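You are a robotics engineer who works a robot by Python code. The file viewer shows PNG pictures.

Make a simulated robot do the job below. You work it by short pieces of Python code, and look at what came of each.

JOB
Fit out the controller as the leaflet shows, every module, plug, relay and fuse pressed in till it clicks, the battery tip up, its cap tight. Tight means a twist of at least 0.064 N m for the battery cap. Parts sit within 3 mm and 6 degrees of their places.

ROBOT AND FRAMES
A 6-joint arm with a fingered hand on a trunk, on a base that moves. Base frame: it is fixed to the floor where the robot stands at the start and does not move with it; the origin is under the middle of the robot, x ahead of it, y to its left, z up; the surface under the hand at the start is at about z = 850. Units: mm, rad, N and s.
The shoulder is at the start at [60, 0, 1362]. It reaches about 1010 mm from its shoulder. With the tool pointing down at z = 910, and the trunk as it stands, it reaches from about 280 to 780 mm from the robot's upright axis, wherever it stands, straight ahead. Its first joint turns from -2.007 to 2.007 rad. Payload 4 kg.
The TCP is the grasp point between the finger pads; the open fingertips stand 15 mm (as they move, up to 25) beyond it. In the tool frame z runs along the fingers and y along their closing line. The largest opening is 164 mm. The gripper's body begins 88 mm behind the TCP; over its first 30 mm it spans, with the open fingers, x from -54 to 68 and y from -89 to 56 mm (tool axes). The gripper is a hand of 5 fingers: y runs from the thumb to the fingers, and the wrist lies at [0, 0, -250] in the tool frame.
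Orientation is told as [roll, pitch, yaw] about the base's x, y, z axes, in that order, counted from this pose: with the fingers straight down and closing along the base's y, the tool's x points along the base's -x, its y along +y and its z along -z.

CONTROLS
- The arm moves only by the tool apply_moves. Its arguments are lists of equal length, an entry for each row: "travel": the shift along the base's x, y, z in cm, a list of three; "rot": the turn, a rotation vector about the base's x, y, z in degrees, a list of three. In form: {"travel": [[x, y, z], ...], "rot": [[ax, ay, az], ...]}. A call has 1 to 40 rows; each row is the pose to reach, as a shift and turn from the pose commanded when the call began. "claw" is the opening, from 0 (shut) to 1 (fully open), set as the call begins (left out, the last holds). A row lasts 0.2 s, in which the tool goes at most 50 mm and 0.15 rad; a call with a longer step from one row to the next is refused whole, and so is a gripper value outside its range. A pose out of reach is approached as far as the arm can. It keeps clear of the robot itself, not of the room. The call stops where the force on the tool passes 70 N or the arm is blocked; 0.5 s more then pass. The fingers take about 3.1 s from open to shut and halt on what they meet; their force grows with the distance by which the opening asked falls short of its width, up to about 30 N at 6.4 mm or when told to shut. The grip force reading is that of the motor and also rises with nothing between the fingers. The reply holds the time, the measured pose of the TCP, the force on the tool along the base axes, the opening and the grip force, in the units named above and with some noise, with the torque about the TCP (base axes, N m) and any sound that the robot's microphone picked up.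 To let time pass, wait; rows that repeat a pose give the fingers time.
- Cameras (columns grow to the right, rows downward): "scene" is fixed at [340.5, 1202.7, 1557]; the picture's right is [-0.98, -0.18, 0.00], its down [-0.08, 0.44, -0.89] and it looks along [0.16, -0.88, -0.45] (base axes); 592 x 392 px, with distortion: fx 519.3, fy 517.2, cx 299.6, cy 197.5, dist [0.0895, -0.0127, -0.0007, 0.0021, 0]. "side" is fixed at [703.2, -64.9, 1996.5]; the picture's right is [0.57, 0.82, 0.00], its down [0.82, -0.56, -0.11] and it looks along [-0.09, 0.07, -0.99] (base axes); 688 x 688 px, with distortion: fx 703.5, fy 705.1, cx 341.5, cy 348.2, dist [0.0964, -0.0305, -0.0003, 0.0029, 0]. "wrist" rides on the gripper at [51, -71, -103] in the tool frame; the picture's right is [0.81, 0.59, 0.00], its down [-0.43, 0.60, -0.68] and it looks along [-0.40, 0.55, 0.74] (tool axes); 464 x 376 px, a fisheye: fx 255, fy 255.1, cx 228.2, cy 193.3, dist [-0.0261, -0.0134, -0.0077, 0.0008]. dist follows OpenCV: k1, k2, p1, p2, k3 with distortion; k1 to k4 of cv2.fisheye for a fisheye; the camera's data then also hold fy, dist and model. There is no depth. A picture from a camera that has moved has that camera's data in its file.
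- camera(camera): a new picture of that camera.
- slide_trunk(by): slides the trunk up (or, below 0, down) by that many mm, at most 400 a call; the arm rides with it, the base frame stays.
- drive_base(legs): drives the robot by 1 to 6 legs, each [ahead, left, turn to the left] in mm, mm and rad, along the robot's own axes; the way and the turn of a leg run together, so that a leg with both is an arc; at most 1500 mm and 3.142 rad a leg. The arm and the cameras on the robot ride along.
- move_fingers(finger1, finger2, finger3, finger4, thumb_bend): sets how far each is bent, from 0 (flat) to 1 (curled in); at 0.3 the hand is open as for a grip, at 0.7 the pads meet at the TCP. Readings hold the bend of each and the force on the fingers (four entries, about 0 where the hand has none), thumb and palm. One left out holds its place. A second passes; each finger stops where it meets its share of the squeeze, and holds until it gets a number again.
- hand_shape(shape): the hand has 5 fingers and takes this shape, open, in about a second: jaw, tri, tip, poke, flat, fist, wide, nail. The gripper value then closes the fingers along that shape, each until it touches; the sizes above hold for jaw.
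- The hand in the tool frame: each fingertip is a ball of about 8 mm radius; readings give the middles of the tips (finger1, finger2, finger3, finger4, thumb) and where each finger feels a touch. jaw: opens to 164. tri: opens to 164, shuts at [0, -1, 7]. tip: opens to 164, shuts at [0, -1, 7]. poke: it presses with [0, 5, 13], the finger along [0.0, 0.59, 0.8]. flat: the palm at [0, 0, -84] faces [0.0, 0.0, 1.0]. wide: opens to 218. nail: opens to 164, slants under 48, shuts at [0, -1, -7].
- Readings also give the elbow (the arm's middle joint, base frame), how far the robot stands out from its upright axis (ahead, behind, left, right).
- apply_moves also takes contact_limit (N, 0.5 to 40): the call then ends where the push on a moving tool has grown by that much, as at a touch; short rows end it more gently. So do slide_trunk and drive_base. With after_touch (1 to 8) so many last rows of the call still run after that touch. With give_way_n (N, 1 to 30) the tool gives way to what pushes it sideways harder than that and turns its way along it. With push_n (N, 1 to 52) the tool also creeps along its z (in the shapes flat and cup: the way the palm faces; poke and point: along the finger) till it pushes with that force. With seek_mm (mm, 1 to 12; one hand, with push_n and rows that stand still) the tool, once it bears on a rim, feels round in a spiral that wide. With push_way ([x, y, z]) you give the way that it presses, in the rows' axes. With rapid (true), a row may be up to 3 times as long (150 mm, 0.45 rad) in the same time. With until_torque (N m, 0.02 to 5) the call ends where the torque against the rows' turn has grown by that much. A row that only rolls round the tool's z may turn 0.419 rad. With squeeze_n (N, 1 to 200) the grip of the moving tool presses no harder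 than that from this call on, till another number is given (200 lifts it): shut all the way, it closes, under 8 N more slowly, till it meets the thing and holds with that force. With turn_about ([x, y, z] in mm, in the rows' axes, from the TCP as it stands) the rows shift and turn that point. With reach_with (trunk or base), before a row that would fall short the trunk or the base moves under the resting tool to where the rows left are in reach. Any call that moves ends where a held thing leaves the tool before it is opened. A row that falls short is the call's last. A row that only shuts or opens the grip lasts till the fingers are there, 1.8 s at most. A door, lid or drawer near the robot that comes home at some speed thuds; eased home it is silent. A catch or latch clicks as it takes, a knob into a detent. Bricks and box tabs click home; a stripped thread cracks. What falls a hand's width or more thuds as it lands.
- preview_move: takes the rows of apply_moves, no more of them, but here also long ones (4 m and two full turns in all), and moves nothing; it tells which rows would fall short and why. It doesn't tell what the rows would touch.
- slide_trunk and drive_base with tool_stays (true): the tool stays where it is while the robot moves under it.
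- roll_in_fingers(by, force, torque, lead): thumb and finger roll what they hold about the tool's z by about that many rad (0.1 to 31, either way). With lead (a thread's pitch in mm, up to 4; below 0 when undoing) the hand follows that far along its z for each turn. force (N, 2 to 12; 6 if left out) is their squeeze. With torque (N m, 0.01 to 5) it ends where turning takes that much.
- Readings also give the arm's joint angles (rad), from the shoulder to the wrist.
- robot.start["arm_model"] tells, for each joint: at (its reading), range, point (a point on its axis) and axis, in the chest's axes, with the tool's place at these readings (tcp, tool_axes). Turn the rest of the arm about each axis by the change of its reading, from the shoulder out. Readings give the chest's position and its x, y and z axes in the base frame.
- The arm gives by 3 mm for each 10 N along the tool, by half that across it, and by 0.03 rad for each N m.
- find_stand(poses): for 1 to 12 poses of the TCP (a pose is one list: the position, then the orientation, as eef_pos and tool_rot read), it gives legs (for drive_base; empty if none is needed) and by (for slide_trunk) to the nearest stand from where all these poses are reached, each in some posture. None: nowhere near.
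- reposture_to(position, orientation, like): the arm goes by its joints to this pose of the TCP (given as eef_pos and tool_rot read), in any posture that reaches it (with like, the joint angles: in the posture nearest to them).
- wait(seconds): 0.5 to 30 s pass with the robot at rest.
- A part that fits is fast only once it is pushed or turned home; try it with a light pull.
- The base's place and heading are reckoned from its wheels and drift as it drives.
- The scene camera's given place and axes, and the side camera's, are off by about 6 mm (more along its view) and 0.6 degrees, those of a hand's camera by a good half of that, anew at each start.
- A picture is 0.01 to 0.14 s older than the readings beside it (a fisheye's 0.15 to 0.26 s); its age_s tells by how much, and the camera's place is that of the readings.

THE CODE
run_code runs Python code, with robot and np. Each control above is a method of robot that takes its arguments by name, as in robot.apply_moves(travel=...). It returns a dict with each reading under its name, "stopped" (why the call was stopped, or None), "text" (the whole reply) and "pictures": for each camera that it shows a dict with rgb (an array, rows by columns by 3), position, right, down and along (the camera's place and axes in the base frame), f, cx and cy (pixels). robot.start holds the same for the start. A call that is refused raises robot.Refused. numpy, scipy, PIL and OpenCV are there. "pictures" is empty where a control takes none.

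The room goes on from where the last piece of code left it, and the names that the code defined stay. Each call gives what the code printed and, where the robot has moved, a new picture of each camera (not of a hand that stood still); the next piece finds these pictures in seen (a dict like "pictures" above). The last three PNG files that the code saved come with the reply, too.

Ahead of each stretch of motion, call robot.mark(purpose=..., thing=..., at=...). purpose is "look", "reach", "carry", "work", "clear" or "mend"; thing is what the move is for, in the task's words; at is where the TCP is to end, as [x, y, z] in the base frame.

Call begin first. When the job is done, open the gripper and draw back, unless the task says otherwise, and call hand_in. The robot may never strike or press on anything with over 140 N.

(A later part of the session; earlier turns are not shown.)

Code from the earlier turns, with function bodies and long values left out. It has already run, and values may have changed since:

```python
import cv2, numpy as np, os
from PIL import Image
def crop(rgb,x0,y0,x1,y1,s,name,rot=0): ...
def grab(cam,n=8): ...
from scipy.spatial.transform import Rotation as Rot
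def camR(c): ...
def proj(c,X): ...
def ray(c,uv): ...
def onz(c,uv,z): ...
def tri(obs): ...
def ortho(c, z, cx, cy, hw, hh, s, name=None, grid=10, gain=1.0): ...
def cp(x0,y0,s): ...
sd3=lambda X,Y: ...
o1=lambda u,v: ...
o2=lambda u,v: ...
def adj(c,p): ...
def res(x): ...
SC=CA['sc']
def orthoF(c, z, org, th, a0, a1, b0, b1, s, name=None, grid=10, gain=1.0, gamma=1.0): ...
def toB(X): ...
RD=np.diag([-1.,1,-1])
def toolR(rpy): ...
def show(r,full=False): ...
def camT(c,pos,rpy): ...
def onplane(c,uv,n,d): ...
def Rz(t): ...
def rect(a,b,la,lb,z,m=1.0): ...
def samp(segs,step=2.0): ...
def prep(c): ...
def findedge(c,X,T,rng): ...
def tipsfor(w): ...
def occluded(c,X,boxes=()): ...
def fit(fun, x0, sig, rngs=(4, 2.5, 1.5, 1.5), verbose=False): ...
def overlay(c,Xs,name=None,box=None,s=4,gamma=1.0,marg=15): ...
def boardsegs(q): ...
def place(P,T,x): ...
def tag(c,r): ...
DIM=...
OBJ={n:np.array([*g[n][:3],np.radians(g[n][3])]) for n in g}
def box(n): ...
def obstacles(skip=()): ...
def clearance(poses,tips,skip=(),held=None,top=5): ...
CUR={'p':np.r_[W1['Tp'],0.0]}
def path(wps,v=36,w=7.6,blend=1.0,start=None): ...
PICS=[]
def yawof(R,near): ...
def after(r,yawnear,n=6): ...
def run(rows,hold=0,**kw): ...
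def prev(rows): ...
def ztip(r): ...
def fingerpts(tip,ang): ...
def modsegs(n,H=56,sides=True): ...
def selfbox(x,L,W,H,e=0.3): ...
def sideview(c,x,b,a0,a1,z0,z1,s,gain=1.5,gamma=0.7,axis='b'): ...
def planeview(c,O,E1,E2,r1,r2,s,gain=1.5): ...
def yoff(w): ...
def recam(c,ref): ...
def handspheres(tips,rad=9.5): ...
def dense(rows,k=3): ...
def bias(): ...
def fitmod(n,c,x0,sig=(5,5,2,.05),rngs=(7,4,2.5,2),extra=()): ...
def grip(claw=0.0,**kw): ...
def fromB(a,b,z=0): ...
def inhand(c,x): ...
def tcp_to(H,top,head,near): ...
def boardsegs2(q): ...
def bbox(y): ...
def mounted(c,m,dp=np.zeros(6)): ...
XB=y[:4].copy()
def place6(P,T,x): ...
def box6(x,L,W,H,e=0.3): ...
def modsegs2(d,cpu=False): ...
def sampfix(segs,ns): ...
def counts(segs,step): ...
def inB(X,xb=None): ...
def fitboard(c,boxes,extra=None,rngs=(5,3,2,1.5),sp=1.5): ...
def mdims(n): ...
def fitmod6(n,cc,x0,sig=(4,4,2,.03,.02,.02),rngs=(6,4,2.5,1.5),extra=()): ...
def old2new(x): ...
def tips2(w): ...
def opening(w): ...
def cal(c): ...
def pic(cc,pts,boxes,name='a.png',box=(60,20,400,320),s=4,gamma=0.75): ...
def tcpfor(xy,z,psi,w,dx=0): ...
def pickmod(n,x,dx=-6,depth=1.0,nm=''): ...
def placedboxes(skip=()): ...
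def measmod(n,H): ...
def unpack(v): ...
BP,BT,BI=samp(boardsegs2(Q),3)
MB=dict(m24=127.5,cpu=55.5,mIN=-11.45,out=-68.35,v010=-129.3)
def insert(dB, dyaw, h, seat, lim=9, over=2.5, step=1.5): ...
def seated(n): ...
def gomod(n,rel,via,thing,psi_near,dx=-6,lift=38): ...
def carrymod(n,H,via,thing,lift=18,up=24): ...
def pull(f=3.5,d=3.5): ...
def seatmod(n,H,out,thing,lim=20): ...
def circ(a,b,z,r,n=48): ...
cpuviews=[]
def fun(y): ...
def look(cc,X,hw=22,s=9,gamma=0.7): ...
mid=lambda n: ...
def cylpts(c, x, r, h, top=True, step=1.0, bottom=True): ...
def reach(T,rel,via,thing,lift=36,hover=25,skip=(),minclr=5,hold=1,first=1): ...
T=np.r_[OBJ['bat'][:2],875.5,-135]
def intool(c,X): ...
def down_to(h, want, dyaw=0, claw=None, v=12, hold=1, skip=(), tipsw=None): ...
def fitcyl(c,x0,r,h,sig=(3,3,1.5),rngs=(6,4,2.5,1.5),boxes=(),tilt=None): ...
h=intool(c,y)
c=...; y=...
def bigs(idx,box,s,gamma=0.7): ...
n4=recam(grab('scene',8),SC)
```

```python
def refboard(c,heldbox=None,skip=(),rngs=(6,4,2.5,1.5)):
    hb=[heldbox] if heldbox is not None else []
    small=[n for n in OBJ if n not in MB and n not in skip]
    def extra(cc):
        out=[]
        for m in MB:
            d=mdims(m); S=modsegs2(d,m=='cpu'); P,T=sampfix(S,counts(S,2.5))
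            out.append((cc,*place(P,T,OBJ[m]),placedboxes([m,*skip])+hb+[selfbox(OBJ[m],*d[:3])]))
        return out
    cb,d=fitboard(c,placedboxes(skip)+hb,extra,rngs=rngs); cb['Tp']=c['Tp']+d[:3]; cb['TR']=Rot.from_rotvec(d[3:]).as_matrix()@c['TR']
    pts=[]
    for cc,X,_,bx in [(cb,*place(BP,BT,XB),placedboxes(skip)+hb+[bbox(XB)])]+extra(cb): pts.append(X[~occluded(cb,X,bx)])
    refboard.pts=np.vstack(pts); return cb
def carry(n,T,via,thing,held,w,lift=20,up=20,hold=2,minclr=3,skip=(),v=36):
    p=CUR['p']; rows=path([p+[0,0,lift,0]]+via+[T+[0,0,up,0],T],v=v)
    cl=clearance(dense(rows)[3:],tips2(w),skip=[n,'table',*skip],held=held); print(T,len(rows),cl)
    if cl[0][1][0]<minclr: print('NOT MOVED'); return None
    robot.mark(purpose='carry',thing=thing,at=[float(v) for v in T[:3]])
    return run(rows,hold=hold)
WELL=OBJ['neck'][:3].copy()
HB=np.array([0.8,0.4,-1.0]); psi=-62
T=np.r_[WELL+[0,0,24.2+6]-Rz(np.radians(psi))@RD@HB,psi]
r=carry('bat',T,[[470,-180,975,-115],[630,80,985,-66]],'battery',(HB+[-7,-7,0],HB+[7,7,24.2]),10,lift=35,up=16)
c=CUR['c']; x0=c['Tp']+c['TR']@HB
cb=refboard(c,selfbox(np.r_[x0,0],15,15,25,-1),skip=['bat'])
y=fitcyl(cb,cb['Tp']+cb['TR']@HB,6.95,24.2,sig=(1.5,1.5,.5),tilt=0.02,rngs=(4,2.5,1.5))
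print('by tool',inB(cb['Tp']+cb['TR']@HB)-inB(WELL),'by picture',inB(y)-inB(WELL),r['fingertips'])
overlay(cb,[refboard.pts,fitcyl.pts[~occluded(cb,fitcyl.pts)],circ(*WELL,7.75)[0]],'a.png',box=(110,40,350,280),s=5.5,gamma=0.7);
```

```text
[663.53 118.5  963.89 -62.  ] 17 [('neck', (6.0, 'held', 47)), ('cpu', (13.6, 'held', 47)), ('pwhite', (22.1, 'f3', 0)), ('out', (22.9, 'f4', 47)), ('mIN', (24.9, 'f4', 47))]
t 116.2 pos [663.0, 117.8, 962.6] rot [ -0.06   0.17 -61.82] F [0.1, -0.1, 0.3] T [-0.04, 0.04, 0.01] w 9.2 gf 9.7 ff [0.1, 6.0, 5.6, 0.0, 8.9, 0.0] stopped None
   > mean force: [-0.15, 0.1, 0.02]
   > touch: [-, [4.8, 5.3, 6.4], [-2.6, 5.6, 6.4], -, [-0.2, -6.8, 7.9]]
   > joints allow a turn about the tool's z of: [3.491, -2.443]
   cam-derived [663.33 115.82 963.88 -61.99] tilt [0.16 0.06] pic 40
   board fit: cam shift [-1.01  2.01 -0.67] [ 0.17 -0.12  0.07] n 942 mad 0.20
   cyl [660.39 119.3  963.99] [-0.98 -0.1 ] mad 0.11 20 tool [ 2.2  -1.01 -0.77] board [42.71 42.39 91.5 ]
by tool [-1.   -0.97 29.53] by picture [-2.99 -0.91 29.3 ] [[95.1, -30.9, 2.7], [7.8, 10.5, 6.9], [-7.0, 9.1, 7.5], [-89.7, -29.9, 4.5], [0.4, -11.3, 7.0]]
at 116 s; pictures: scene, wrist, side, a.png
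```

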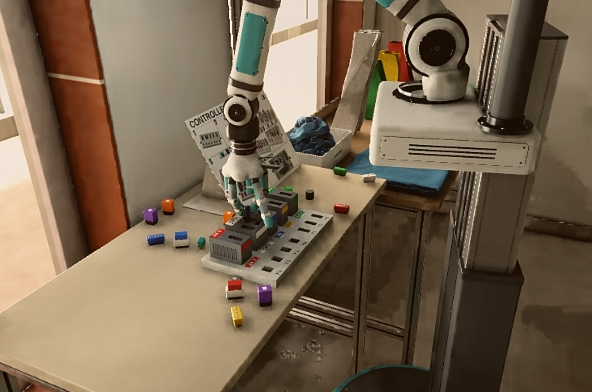

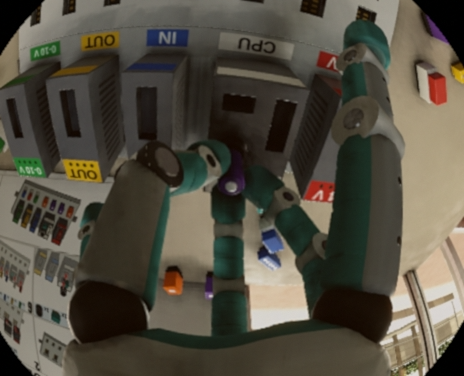

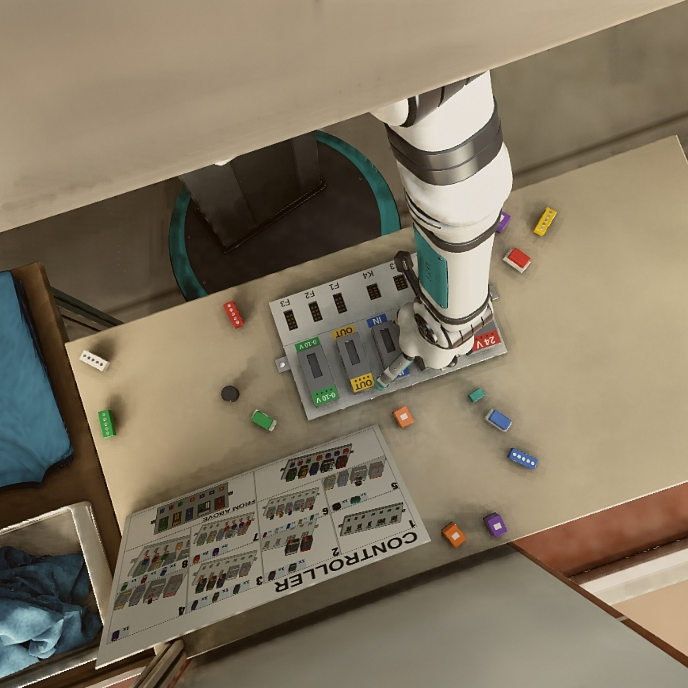

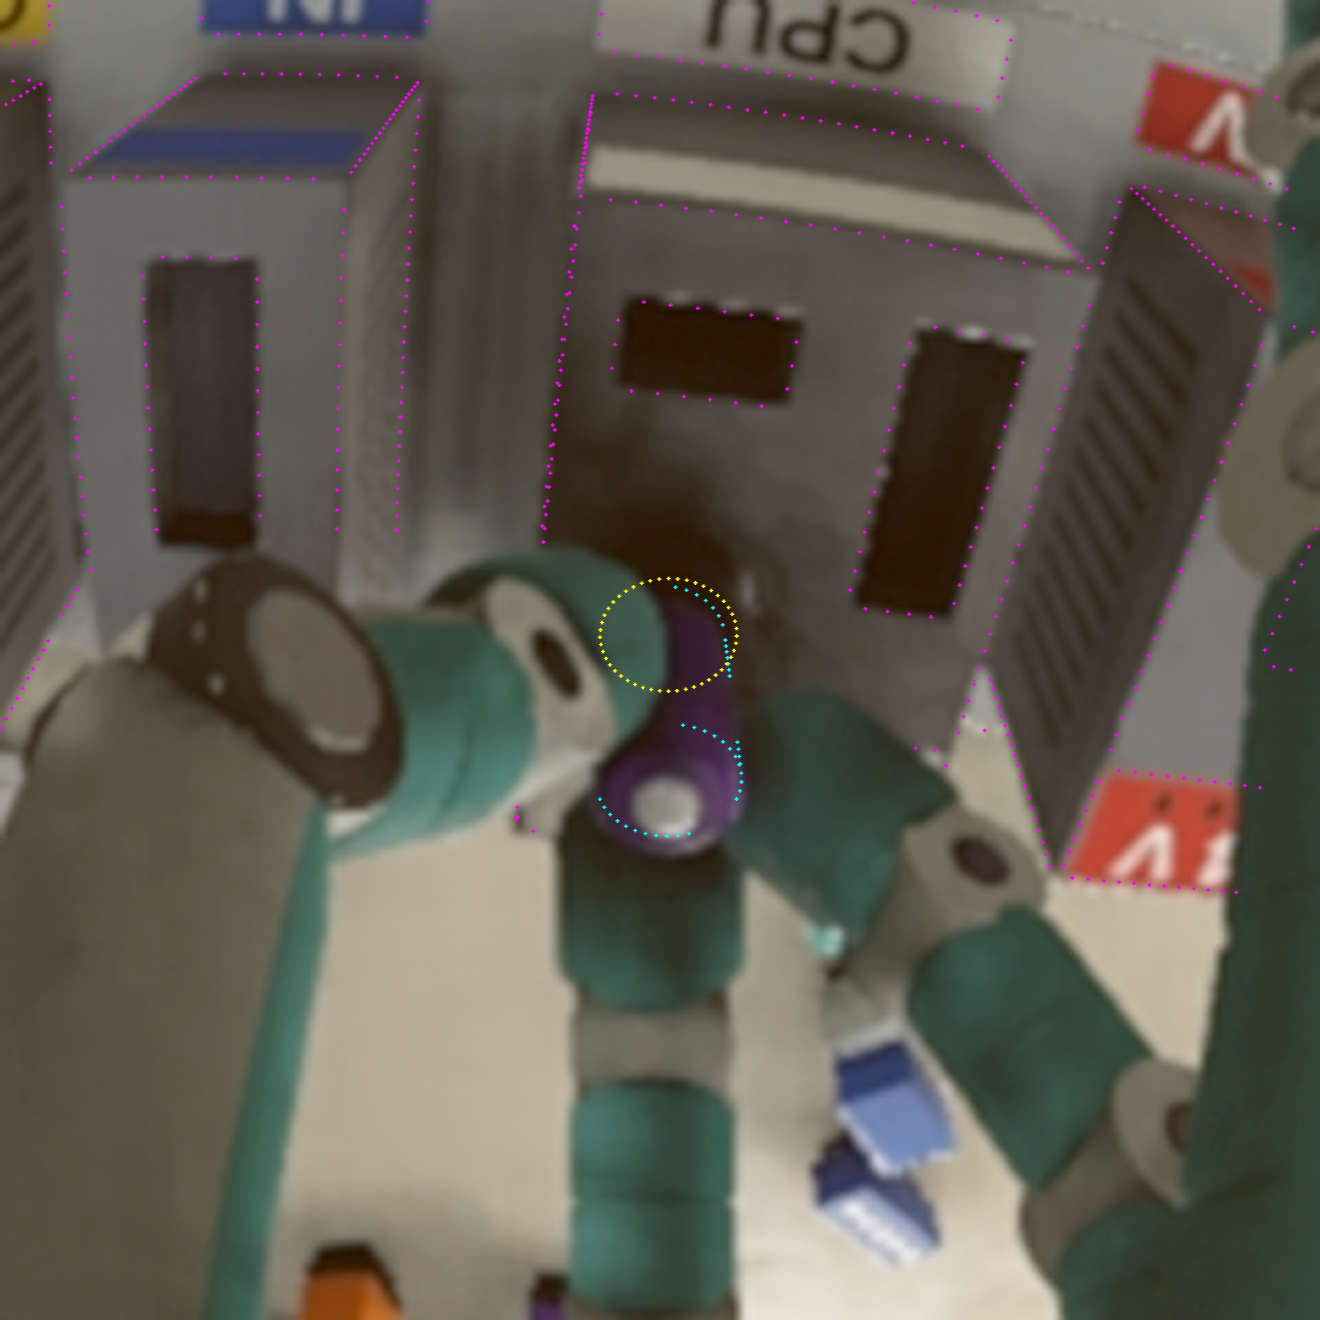

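```python
def modlocal(cb,m,hb=(),skip=()):
    return fitmod6(m,cb,OBJ[m],sig=(1.5,1.5,.15,.01,.002,.002),rngs=(3,2,1.5),extra=placedboxes([m,*skip])+list(hb))
xc=modlocal(cb,'cpu',[selfbox(np.r_[x0,0],15,15,25,-1)],['bat'])
well=place6(np.array([[4.2,-12.2,7.6]]),np.zeros((1,3)),xc)[0][0]
HB=np.array([1.0,0.0,-0.5]); e=inB(cb['Tp']+cb['TR']@HB)-inB(well); print(e)
robot.mark(purpose='carry',thing='battery',at=list(CUR['p'][:3]-[0,0,18]))
r=insert(-e[:2],0,e[2]-24.2,11.0,lim=2.5,over=0); c=CUR['c']; print(r['fingertips'])
Image.fromarray(bigs([len(PICS)-2,len(PICS)-1],(170,110,290,230),7.5,0.55)).save('a.png')
```

```text
cpu [662.59 132.36 927.1 ] [-16.04  -0.22  -0.14] n 285 mad 0.21 | board [41.43 55.57 54.61] dyaw -0.94
[-1.14 -1.12 28.97]
t 119.1 pos [664.8, 119.3, 947.1] rot [ -0.06   0.17 -61.82] F [-0.6, -0.2, 0.5] T [-0.02, 0.01, 0.01] w 9.3 gf 9.8 ff [0.1, 6.7, 6.3, 0.1, 9.2, 0.0] stopped stopped in row 11: the force on the tool changed by as much as was asked; the commanded pose now lies on the row's line, as far along as the tool got
   > touch: [-, [4.8, 5.9, 5.6], [-3.1, 6.1, 7.4], -, [-0.5, -6.5, 7.2]]
   > joints allow a turn about the tool's z of: [3.491, -2.618]
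   > stopped in row 11: the force on the tool changed by as much as was asked; the commanded pose now lies on the row's line, as far along as the tool got
   cam-derived [663.4  117.81 947.81 -61.86] tilt [0.21 0.03] pic 41
   sunk 16.1 of 15.8 no sound
[[95.1, -30.9, 2.7], [8.4, 10.5, 6.4], [-7.0, 9.5, 5.9], [-89.7, -29.9, 4.5], [0.4, -11.3, 7.0]]
at 119 s; pictures: scene, wrist, side, a.png
```

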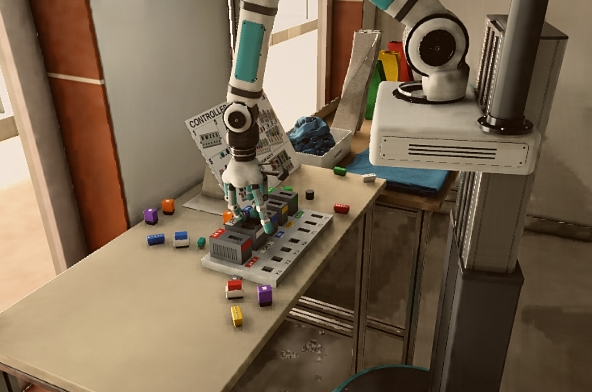

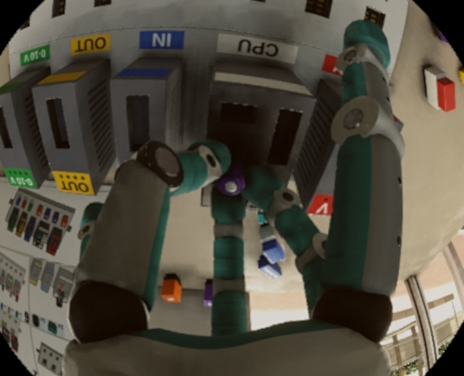

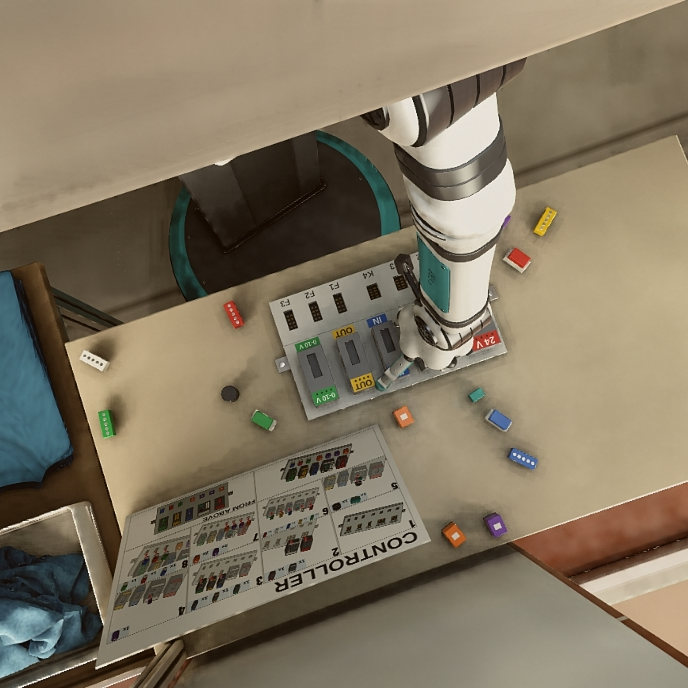

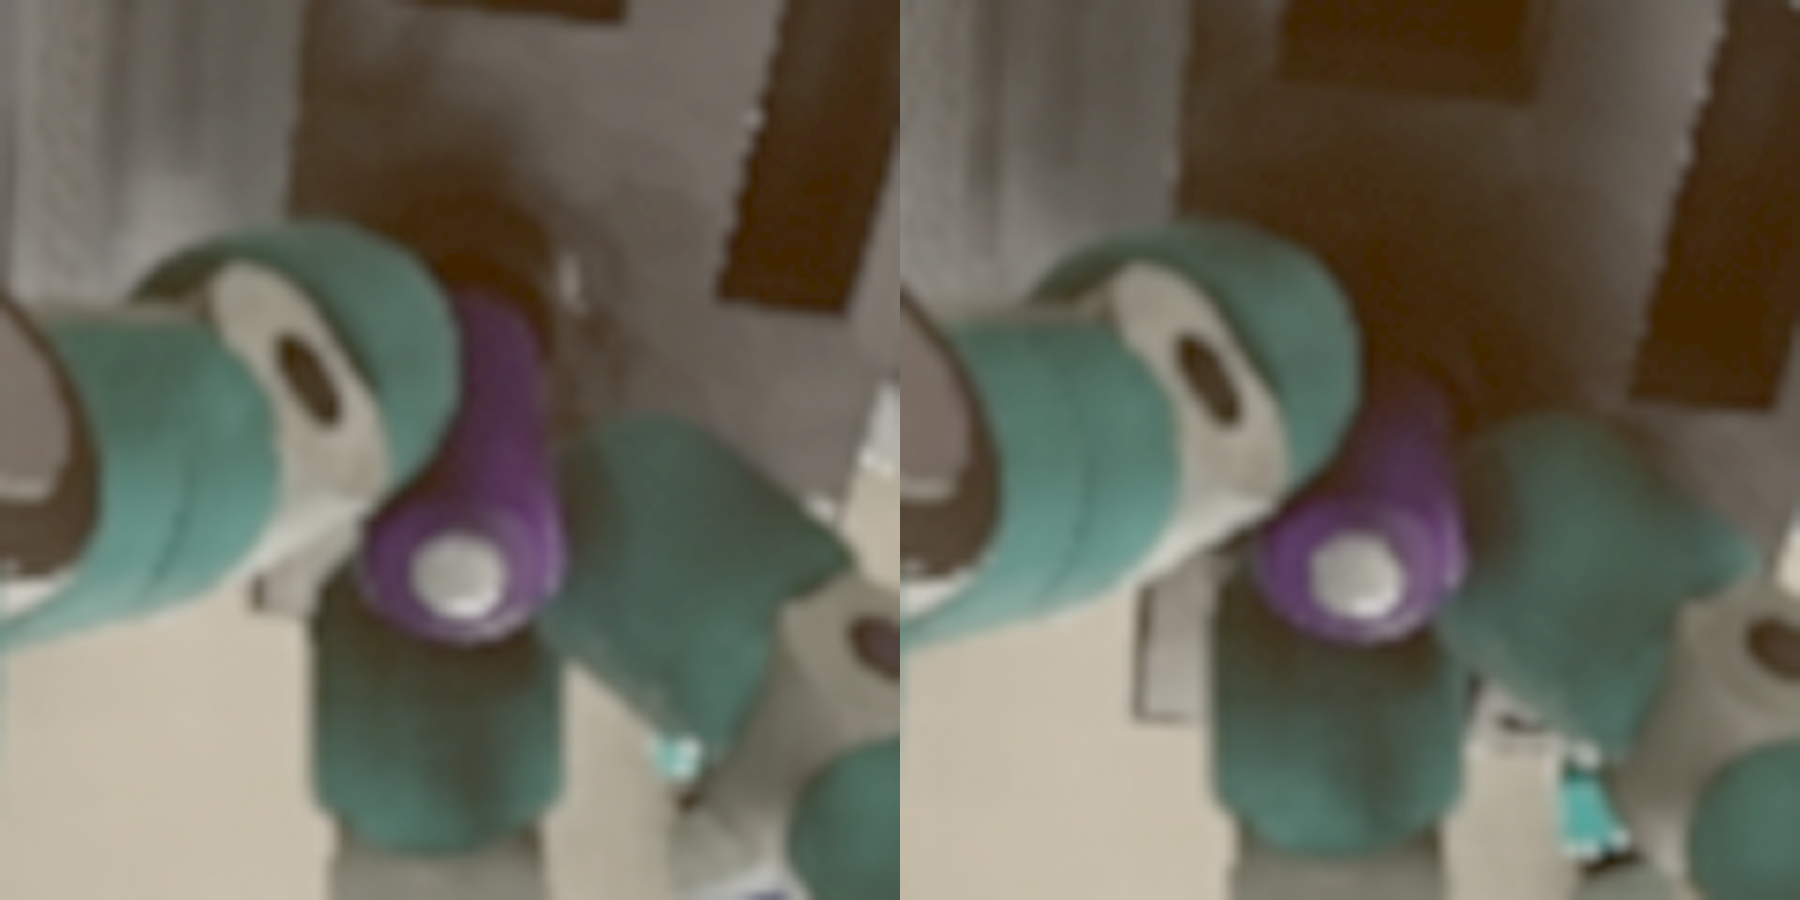

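```python
p=CUR['p']; robot.mark(purpose='clear',thing='battery',at=list(p[:3]+[0,0,24]))
r=run(np.vstack([p,path([p+[0,0,24,0]],v=14)]),claw=46/164); c=CUR['c']
cb=refboard(c,skip=['bat'])
y=fitcyl(cb,WELL+[0,0,0],6.95,6,sig=(.7,.7,4),rngs=(8,5,2.5,1.5)); print(inB(y)-inB(WELL))
overlay(cb,[circ(*WELL,7.75)[0]],'a.png',box=(170,90,290,210),s=9,gamma=0.55);
n4=recam(grab('scene',8),SC); crop(n4['rgb'],215,185,285,255,14,'b.png')
```

```text
t 121.7 pos [663.6, 120.4, 971.6] rot [ -0.06   0.17 -61.82] F [-0.8, 0.1, 0.2] T [-0.01, 0.01, 0.0] w 47.2 gf 0.0 ff [0.1, 0.0, 0.0, 0.1, 0.0, 0.0] stopped None
   > joints allow a turn about the tool's z of: [3.491, -2.618]
   cam-derived [663.2  118.97 972.43 -61.96] tilt [ 0.16 -0.04] pic 42
   board fit: cam shift [-1.53  0.59 -1.79] [ 0.14 -0.11  0.03] n 1030 mad 0.18
   cyl [663.17 120.71 939.66] [] mad 0.13 83 tool [ 0.22  1.72 30.98] board [45.03 44.48 67.17]
[-0.67  1.18  4.97]
at 122 s; pictures: scene, wrist, side, a.png, b.png
```

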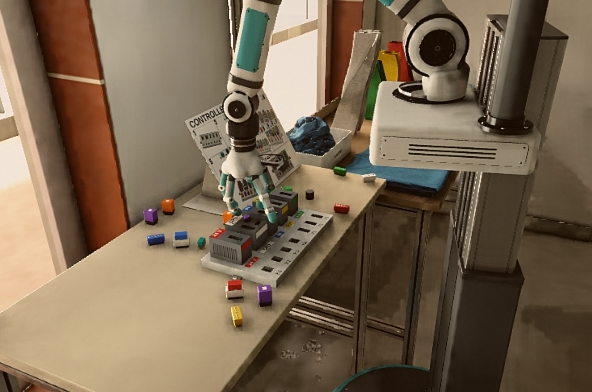

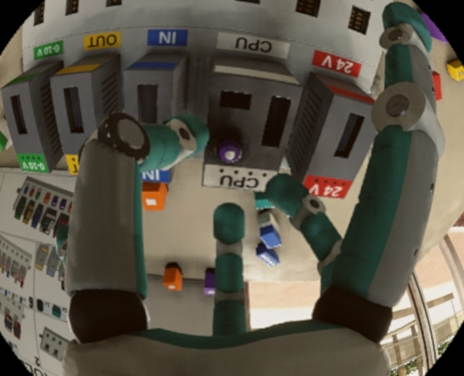

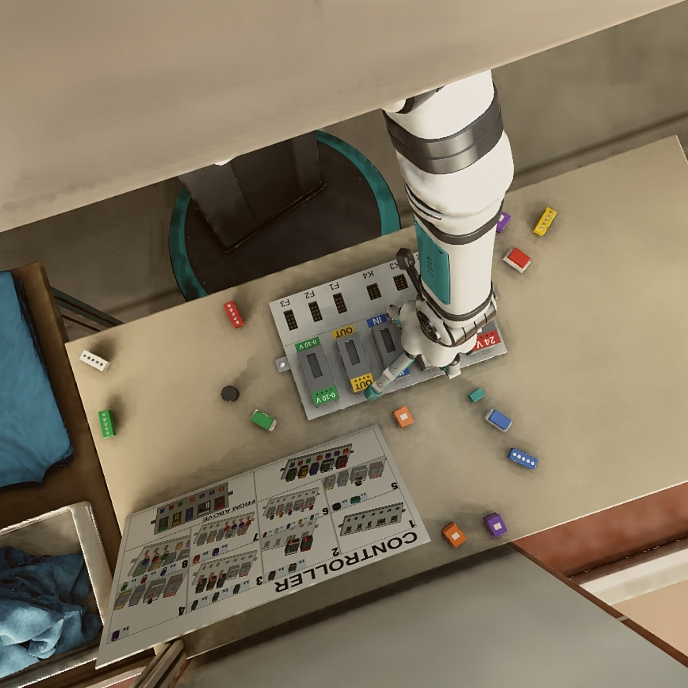

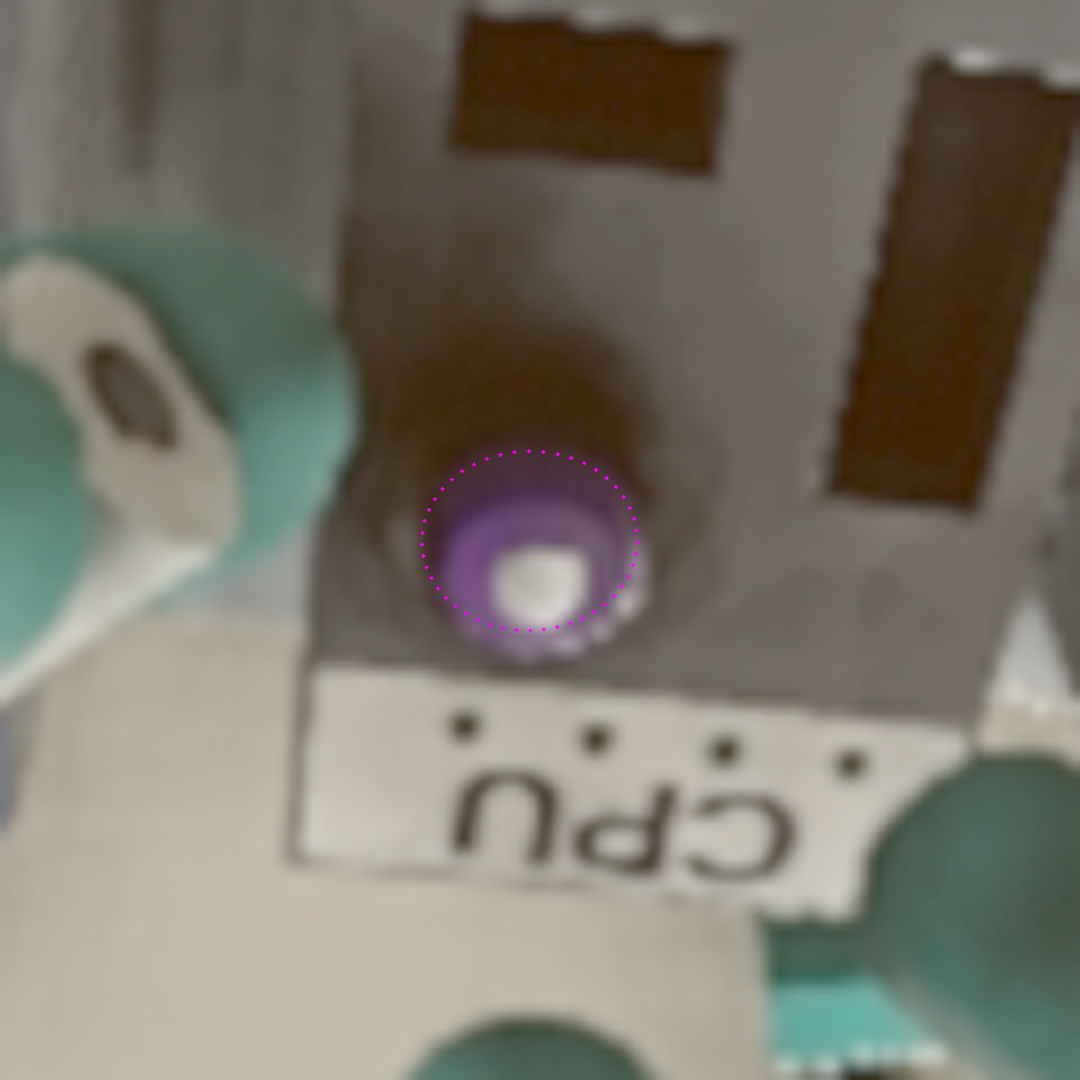

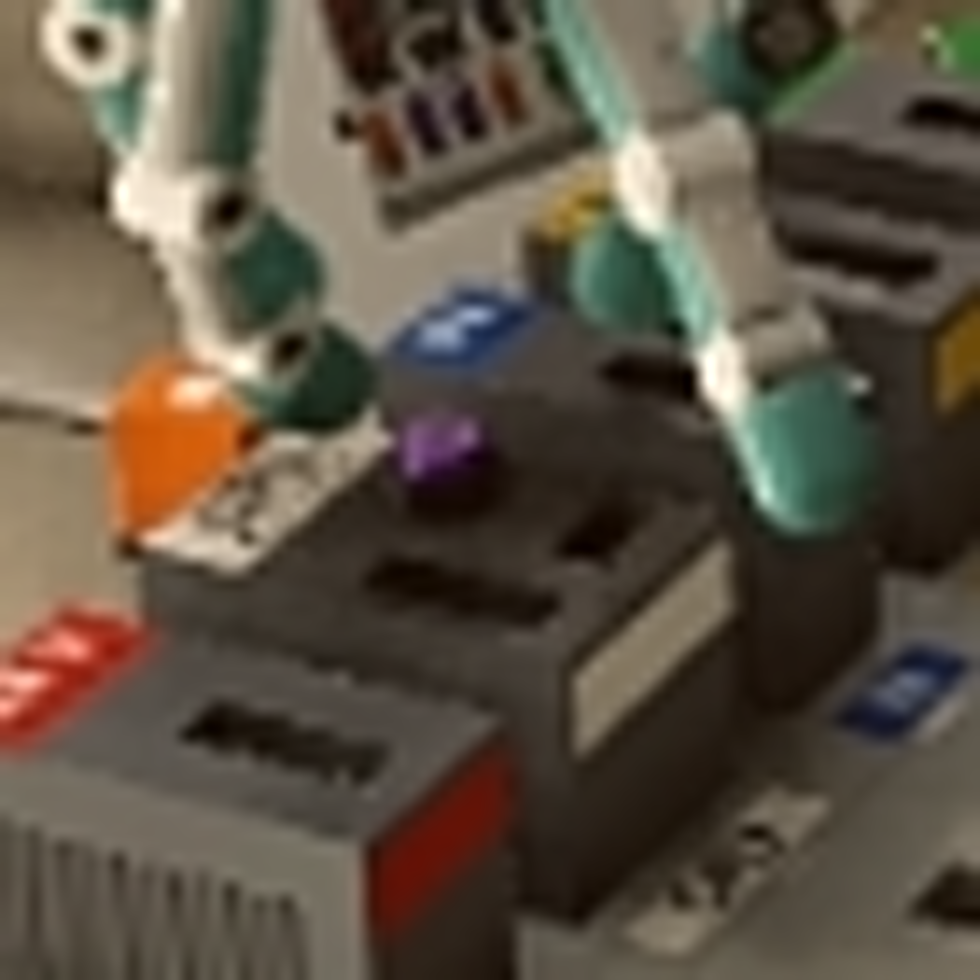

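```python
ims=[]
for cc,xx in cpuviews[-2:]:
    pts=[place6(*circ(4.2,-12.2,7.6-dd,7.75,40),xx)[0] for dd in (0,16,19,22)]
    u=proj(cc,pts[0]).mean(0).astype(int); ims.append(overlay(cc,pts,None,box=(u[0]-25,max(0,u[1]-25),u[0]+35,max(0,u[1]-25)+50),s=14,gamma=0.6))
Image.fromarray(np.hstack(ims)).save('b.png')
OBJ['bat']=np.r_[WELL+[0,0,6.5],0]; DIM['bat']=(14,14,8)
for psi in (-60,-40,-20,0,20,35):
    T=np.r_[OBJ['cap'][:2],872,psi]; print(psi,clearance([T],tips2(22),skip=['cap','table'],top=2),clearance([T],tipsfor(46),skip=['cap','table'],top=2))
```

```text
-60 [('fgreen', (5.6, 'f3', 0)), ('pred', (5.6, 'f1', 0))] [('pred', (-0.1, 'f1', 0)), ('fgreen', (2.6, 'f3', 0))]
-40 [('fgreen', (-0.6, 'f3', 0)), ('pred', (20.6, 'f1', 0))] [('fgreen', (-7.9, 'f3', 0)), ('pred', (16.0, 'f1', 0))]
-20 [('fgreen', (0.3, 'f3', 0)), ('leaflet', (28.4, 'f4', 0))] [('fgreen', (-3.7, 'f3', 0)), ('leaflet', (15.5, 'f4', 0))]
0 [('fgreen', (13.6, 'f3', 0)), ('leaflet', (21.0, 'f4', 0))] [('leaflet', (6.8, 'f4', 0)), ('fgreen', (13.2, 'f3', 0))]
20 [('fgreen', (6.8, 'f4', 0)), ('leaflet', (24.2, 'f4', 0))] [('leaflet', (10.5, 'f4', 0)), ('fgreen', (16.2, 'f4', 0))]
35 [('fgreen', (-10.9, 'f4', 0)), ('leaflet', (33.4, 'f4', 0))] [('fgreen', (7.7, 'f4', 0)), ('leaflet', (21.2, 'f4', 0))]
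at 122 s; pictures: b.png
```

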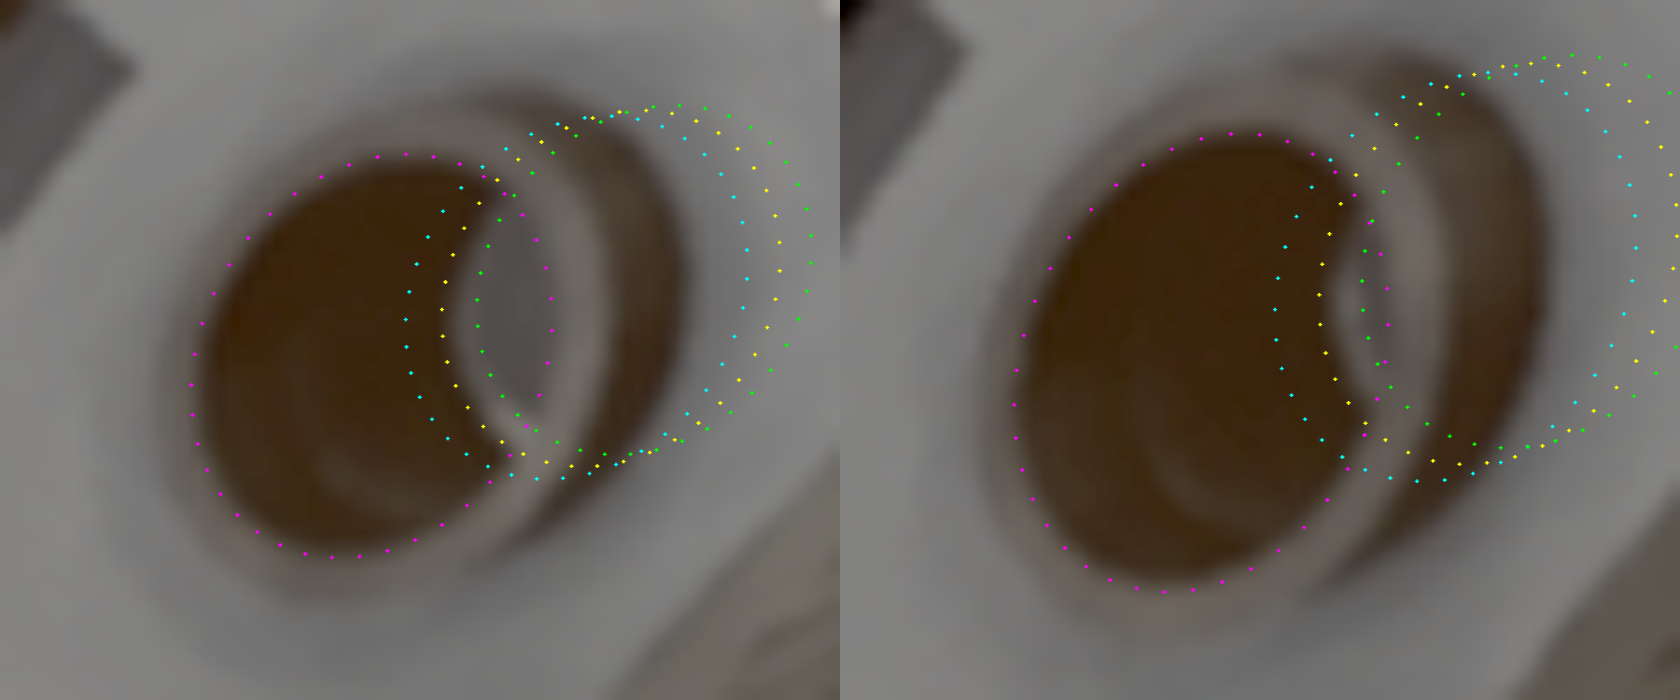

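```python
def scan(xy,z,w,wo,skip,psis):
    out=[]
    for psi in psis:
        T=np.r_[xy,z,psi]; a=clearance([T],tips2(w),skip=[*skip,'table'],top=1)[0]; b=clearance([T,T+[0,0,12,0],T+[0,0,25,0]],tipsfor(wo),skip=[*skip,'table'],top=1)[0]
        m=min(a,b,key=lambda k:k[1][0]); out.append('%d:%.0f %s/%s'%(psi,m[1][0],m[0],m[1][1]))
    print(' | '.join(out))
scan(OBJ['cap'][:2],872,22,44,['cap'],range(-130,41,6))
```

```text
-130:-4 v010/f1 | -124:-5 v010/f1 | -118:-6 fgreen/f2 | -112:-7 fgreen/f2 | -106:-8 fgreen/f2 | -100:-8 fgreen/f2 | -94:-5 fgreen/f2 | -88:-0 fgreen/f2 | -82:5 fgreen/f2 | -76:10 fgreen/f2 | -70:9 pred/f1 | -64:1 pred/f1 | -58:-0 pred/f1 | -52:-4 fgreen/f3 | -46:-6 fgreen/f3 | -40:-7 fgreen/f3 | -34:-8 fgreen/f3 | -28:-8 fgreen/f3 | -22:-5 fgreen/f3 | -16:-0 fgreen/f3 | -10:5 fgreen/f3 | -4:8 leaflet/f4 | 2:7 leaflet/f4 | 8:7 leaflet/f4 | 14:8 leaflet/f4 | 20:7 fgreen/f4 | 26:-1 fgreen/f4 | 32:-10 fgreen/f4 | 38:-10 fgreen/f4
at 122 s; pictures: none, as the robot has not moved
```

```python
def go(wps,thing,purpose,at,tips,claw=None,skip=(),minclr=5,hold=1,held=None,first=0,v=36,ign=0):
    p=CUR['p']; rows=path(wps,v=v)
    if first: rows=np.vstack([p]*first+[rows])
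    cl=clearance(dense(rows)[ign:],tips,skip=skip,held=held); print(len(rows),cl)
    if cl[0][1][0]<minclr: print('NOT MOVED'); return None
    robot.mark(purpose=purpose,thing=thing,at=[float(v) for v in at[:3]])
    return run(rows,hold=hold,**({} if claw is None else dict(claw=claw/164)))
T=np.r_[OBJ['cap'][:2]+[-1.5,1],872,6]
r=go([[570,-120,966,-5],T+[0,0,62,0],T+[0,0,25,0]],'battery cap','reach',T,tipsfor(46),minclr=5)
c=cal(CUR['c'])
y=fit(lambda y:[(c,*cylpts(c,y[:3],y[3],y[4]),[])],np.r_[OBJ['cap'][:2],872,12.5,22],[4,4,1,1,1.5],rngs=(7,4,2.5,1.5)); print(y,fit.mad,fit.n,'tool',intool(c,y))
pic(c,[cylpts(c,y[:3],y[3],y[4])[0]],[],box=(130,70,330,270),s=6);
```

```text
12 [('bat', (13.3, 'f2', 5)), ('cap', (13.9, 'f2', 35)), ('neck', (19.7, 'f2', 5)), ('leaflet', (20.3, 'f4', 35)), ('fgreen', (20.8, 'f3', 35))]
t 125.2 pos [554.1, -175.7, 897.1] rot [0.   0.   5.79] F [0.0, 0.0, 0.2] T [0.02, 0.0, 0.03] w 47.2 gf 0.1 ff [0.1, 0.1, 0.0, 0.0, 0.0, 0.1] stopped None
   > joints allow a turn about the tool's z of: [5.411, -0.524]
   cam-derived [ 554.22 -176.85  897.38    5.84] tilt [ 0.01 -0.09] pic 43
[ 555.02 -175.66  872.21   12.8    22.97] 0.18280539494731912 76 tool [-0.88  1.1  25.18]
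at 125 s; pictures: scene, wrist, side, a.png
```

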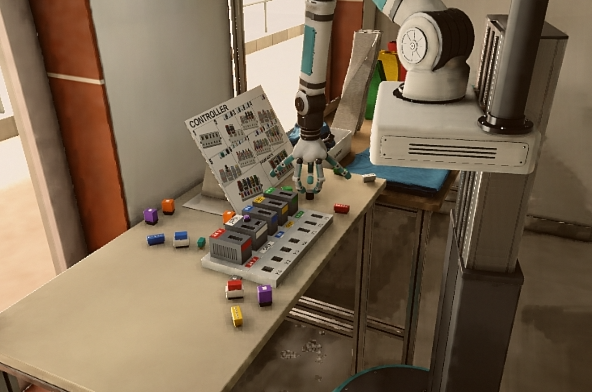

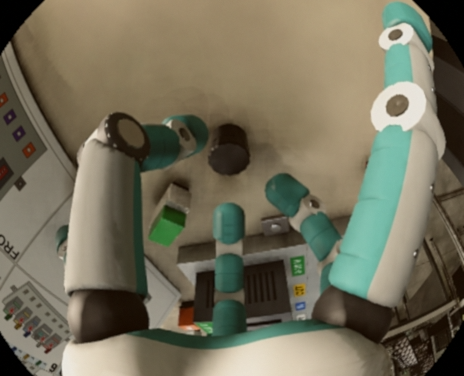

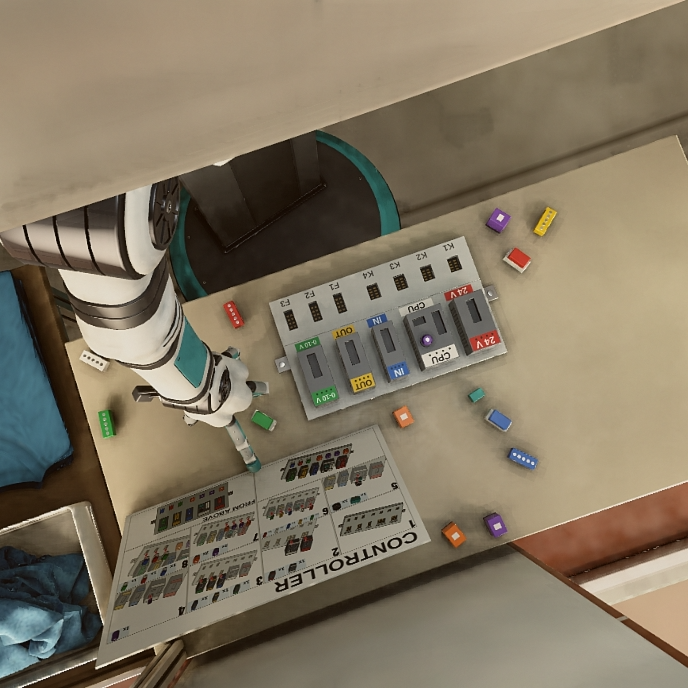

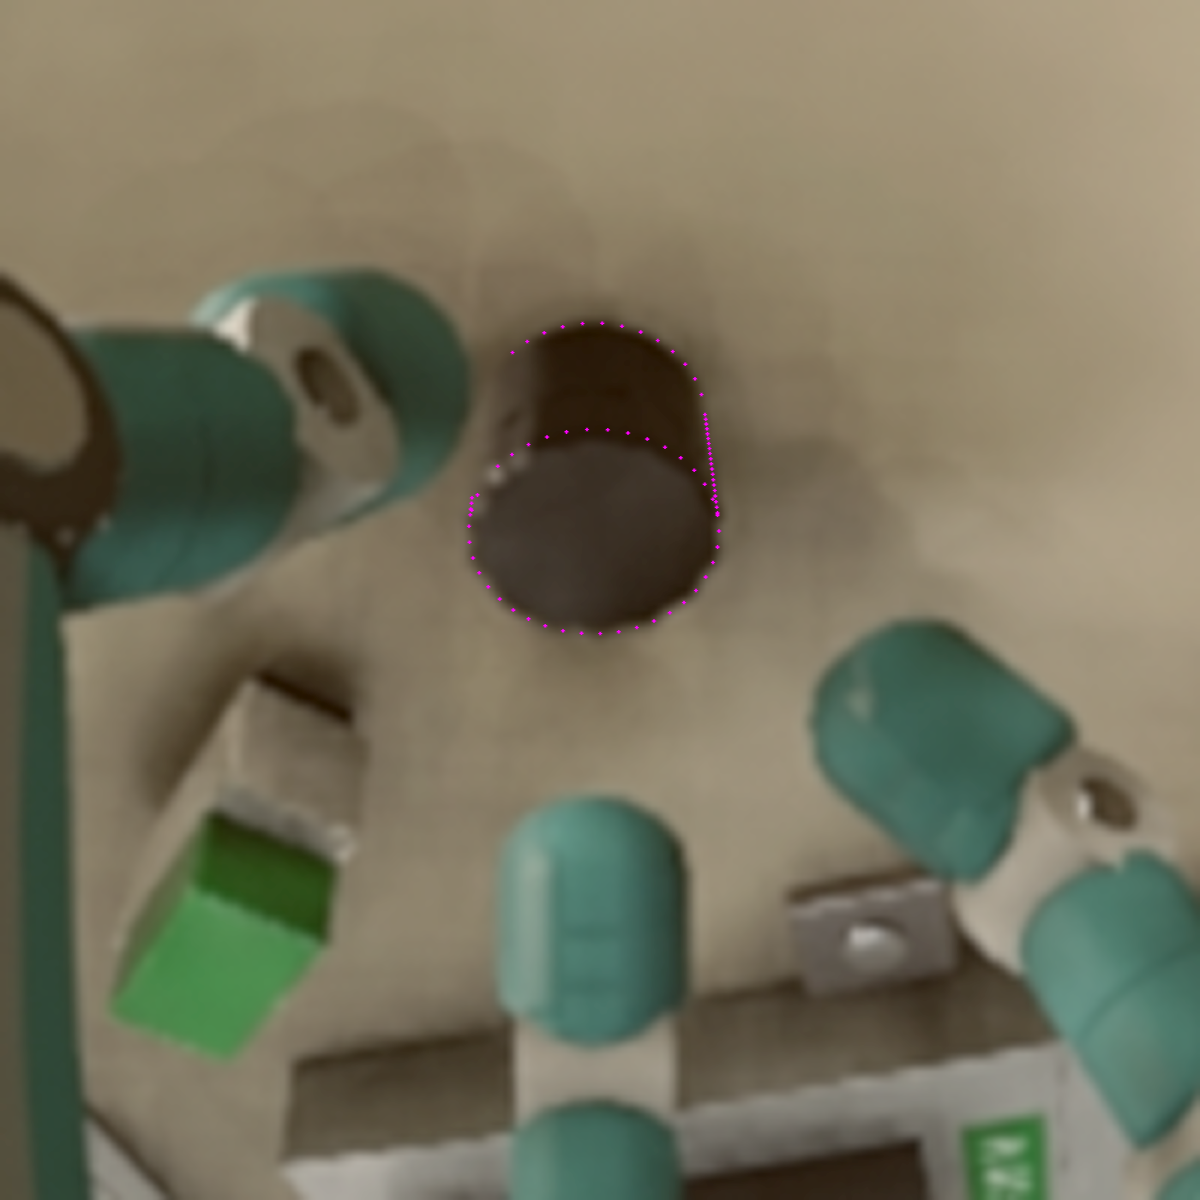

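```python
OBJ['cap'][:3]=y[:3]; h=intool(c,y)
r=down_to(h,[0,0,-0.5],tipsw=46,skip=['cap']); c=cal(CUR['c'])
y=fitcyl(c,c['Tp']+c['TR']@[0,0,-0.5],12.75,23); h=intool(c,y)
if np.abs(h[:2]).max()<2.2 and abs(h[2])<3:
    r=grip(0.0,squeeze_n=9); c=cal(CUR['c']); y=fitcyl(c,y,12.75,23,tilt=0.02)
pic(c,[fitcyl.pts],[],box=(150,90,310,250),s=7);
```

```text
clr [('table', (4.8, 'f2', 11)), ('leaflet', (7.3, 'f4', 11)), ('fgreen', (19.6, 'f3', 11))]
t 126.4 pos [557.4, -173.9, 870.8] rot [0.   0.11 5.79] F [0.2, 0.2, -0.3] T [0.02, 0.02, 0.03] w 47.2 gf 0.1 ff [0.0, 0.0, 0.0, 0.0, 0.0, 0.0] stopped None
   > joints allow a turn about the tool's z of: [5.411, -0.698]
   cam-derived [ 554.07 -175.54  871.88    5.78] tilt [-0.01 -0.13] pic 44
   cyl [ 553.57 -178.18  872.76] [] mad 0.19 61 tool [ 0.76 -2.58 -0.88] board [  17.07 -272.64    0.27]
at 126 s; pictures: scene, wrist, side, a.png
```

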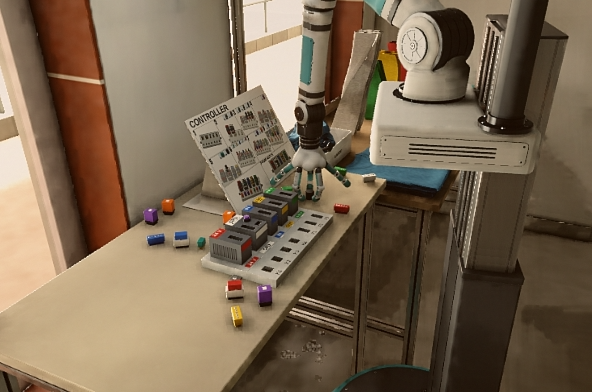

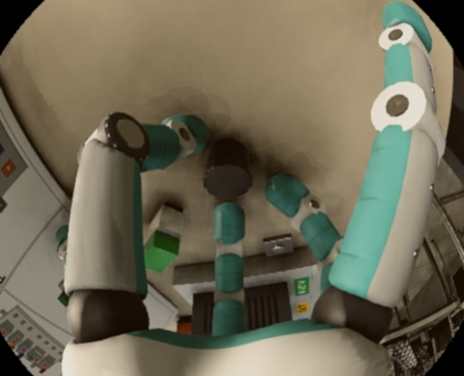

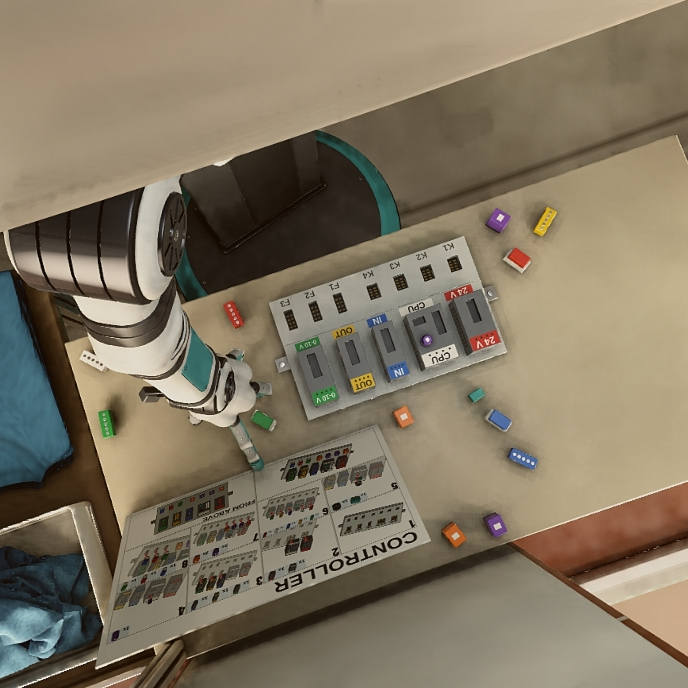

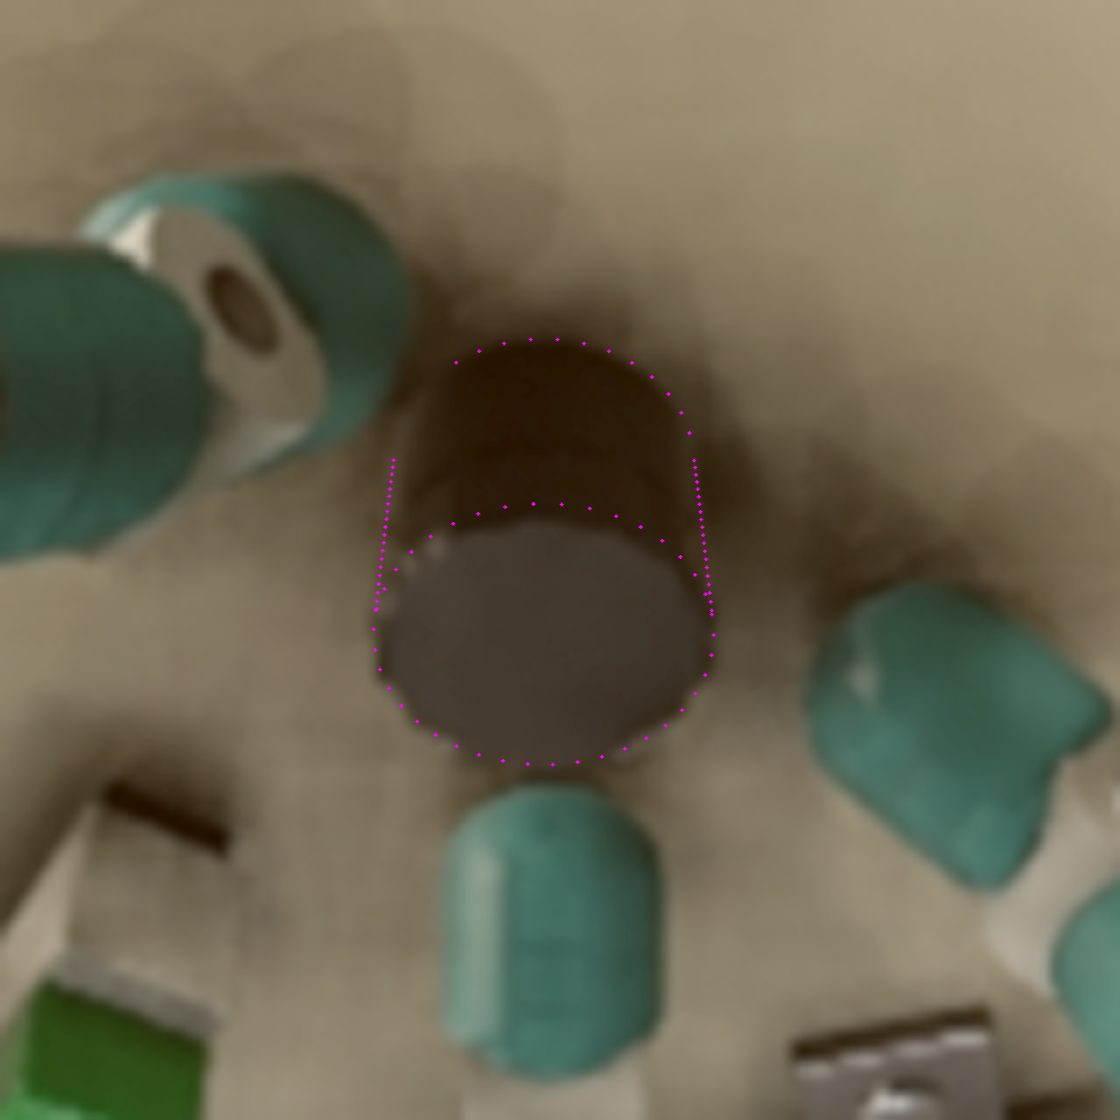

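```python
def grip(claw=0.0,shift=(0,0,0),dyaw=0,**kw):
    p=CUR['p']; t=p+np.r_[CUR['c']['TR']@np.array(shift,float),dyaw]
    r=run([t,t,t] if np.any(shift) or dyaw else [t,t],claw=claw,**kw); print('   tips',r['fingertips'],r['bend']); return r
r=grip(0.0,shift=(0.4,-2.0,0),squeeze_n=9); c=cal(CUR['c']); y=fitcyl(c,c['Tp']+c['TR']@[0,0,-1],12.75,23,tilt=0.01)
pic(c,[fitcyl.pts],[],box=(150,90,310,250),s=7);
def tipcentre(r):
    t=np.array(r['fingertips'])[[1,2,4],:2]; A=2*(t[1:]-t[0]); b=(t[1:]**2).sum(1)-(t[0]**2).sum(); cc=np.linalg.solve(A,b); return cc,np.linalg.norm(t[0]-cc)
print(tipcentre(r))
```

```text
t 127.5 pos [554.4, -177.1, 871.2] rot [0.   0.   5.79] F [-0.4, -0.5, -0.6] T [0.02, 0.01, 0.01] w 25.2 gf 0.1 ff [0.1, 0.3, 0.0, 0.0, 0.3, 0.0] stopped None
   > mean force: [-0.28, -0.01, -0.3]
   > touch: [-, [10.2, 11.7, 6.5], -, -, [1.4, -10.8, 6.2]]
   > joints allow a turn about the tool's z of: [5.411, -0.698]
   cam-derived [ 554.13 -176.85  871.96    5.75] tilt [-0.01 -0.09] pic 45
   tips [[112.2, -36.8, -9.9], [13.7, 18.2, 6.3], [-12.6, 17.4, 5.7], [-112.2, -36.9, -10.2], [-1.0, -18.8, 6.6]] [0.0, 0.63, 0.63, 0.0, 0.65]
   cyl [ 553.02 -176.55  873.32] [-0.14  0.2 ] mad 0.10 35 tool [ 1.07  0.41 -1.36] board [  16.12 -271.21    0.83]
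(array([1.04, 1.81]), np.float64(20.711447546570273))
at 127 s; pictures: scene, wrist, side, a.png
```

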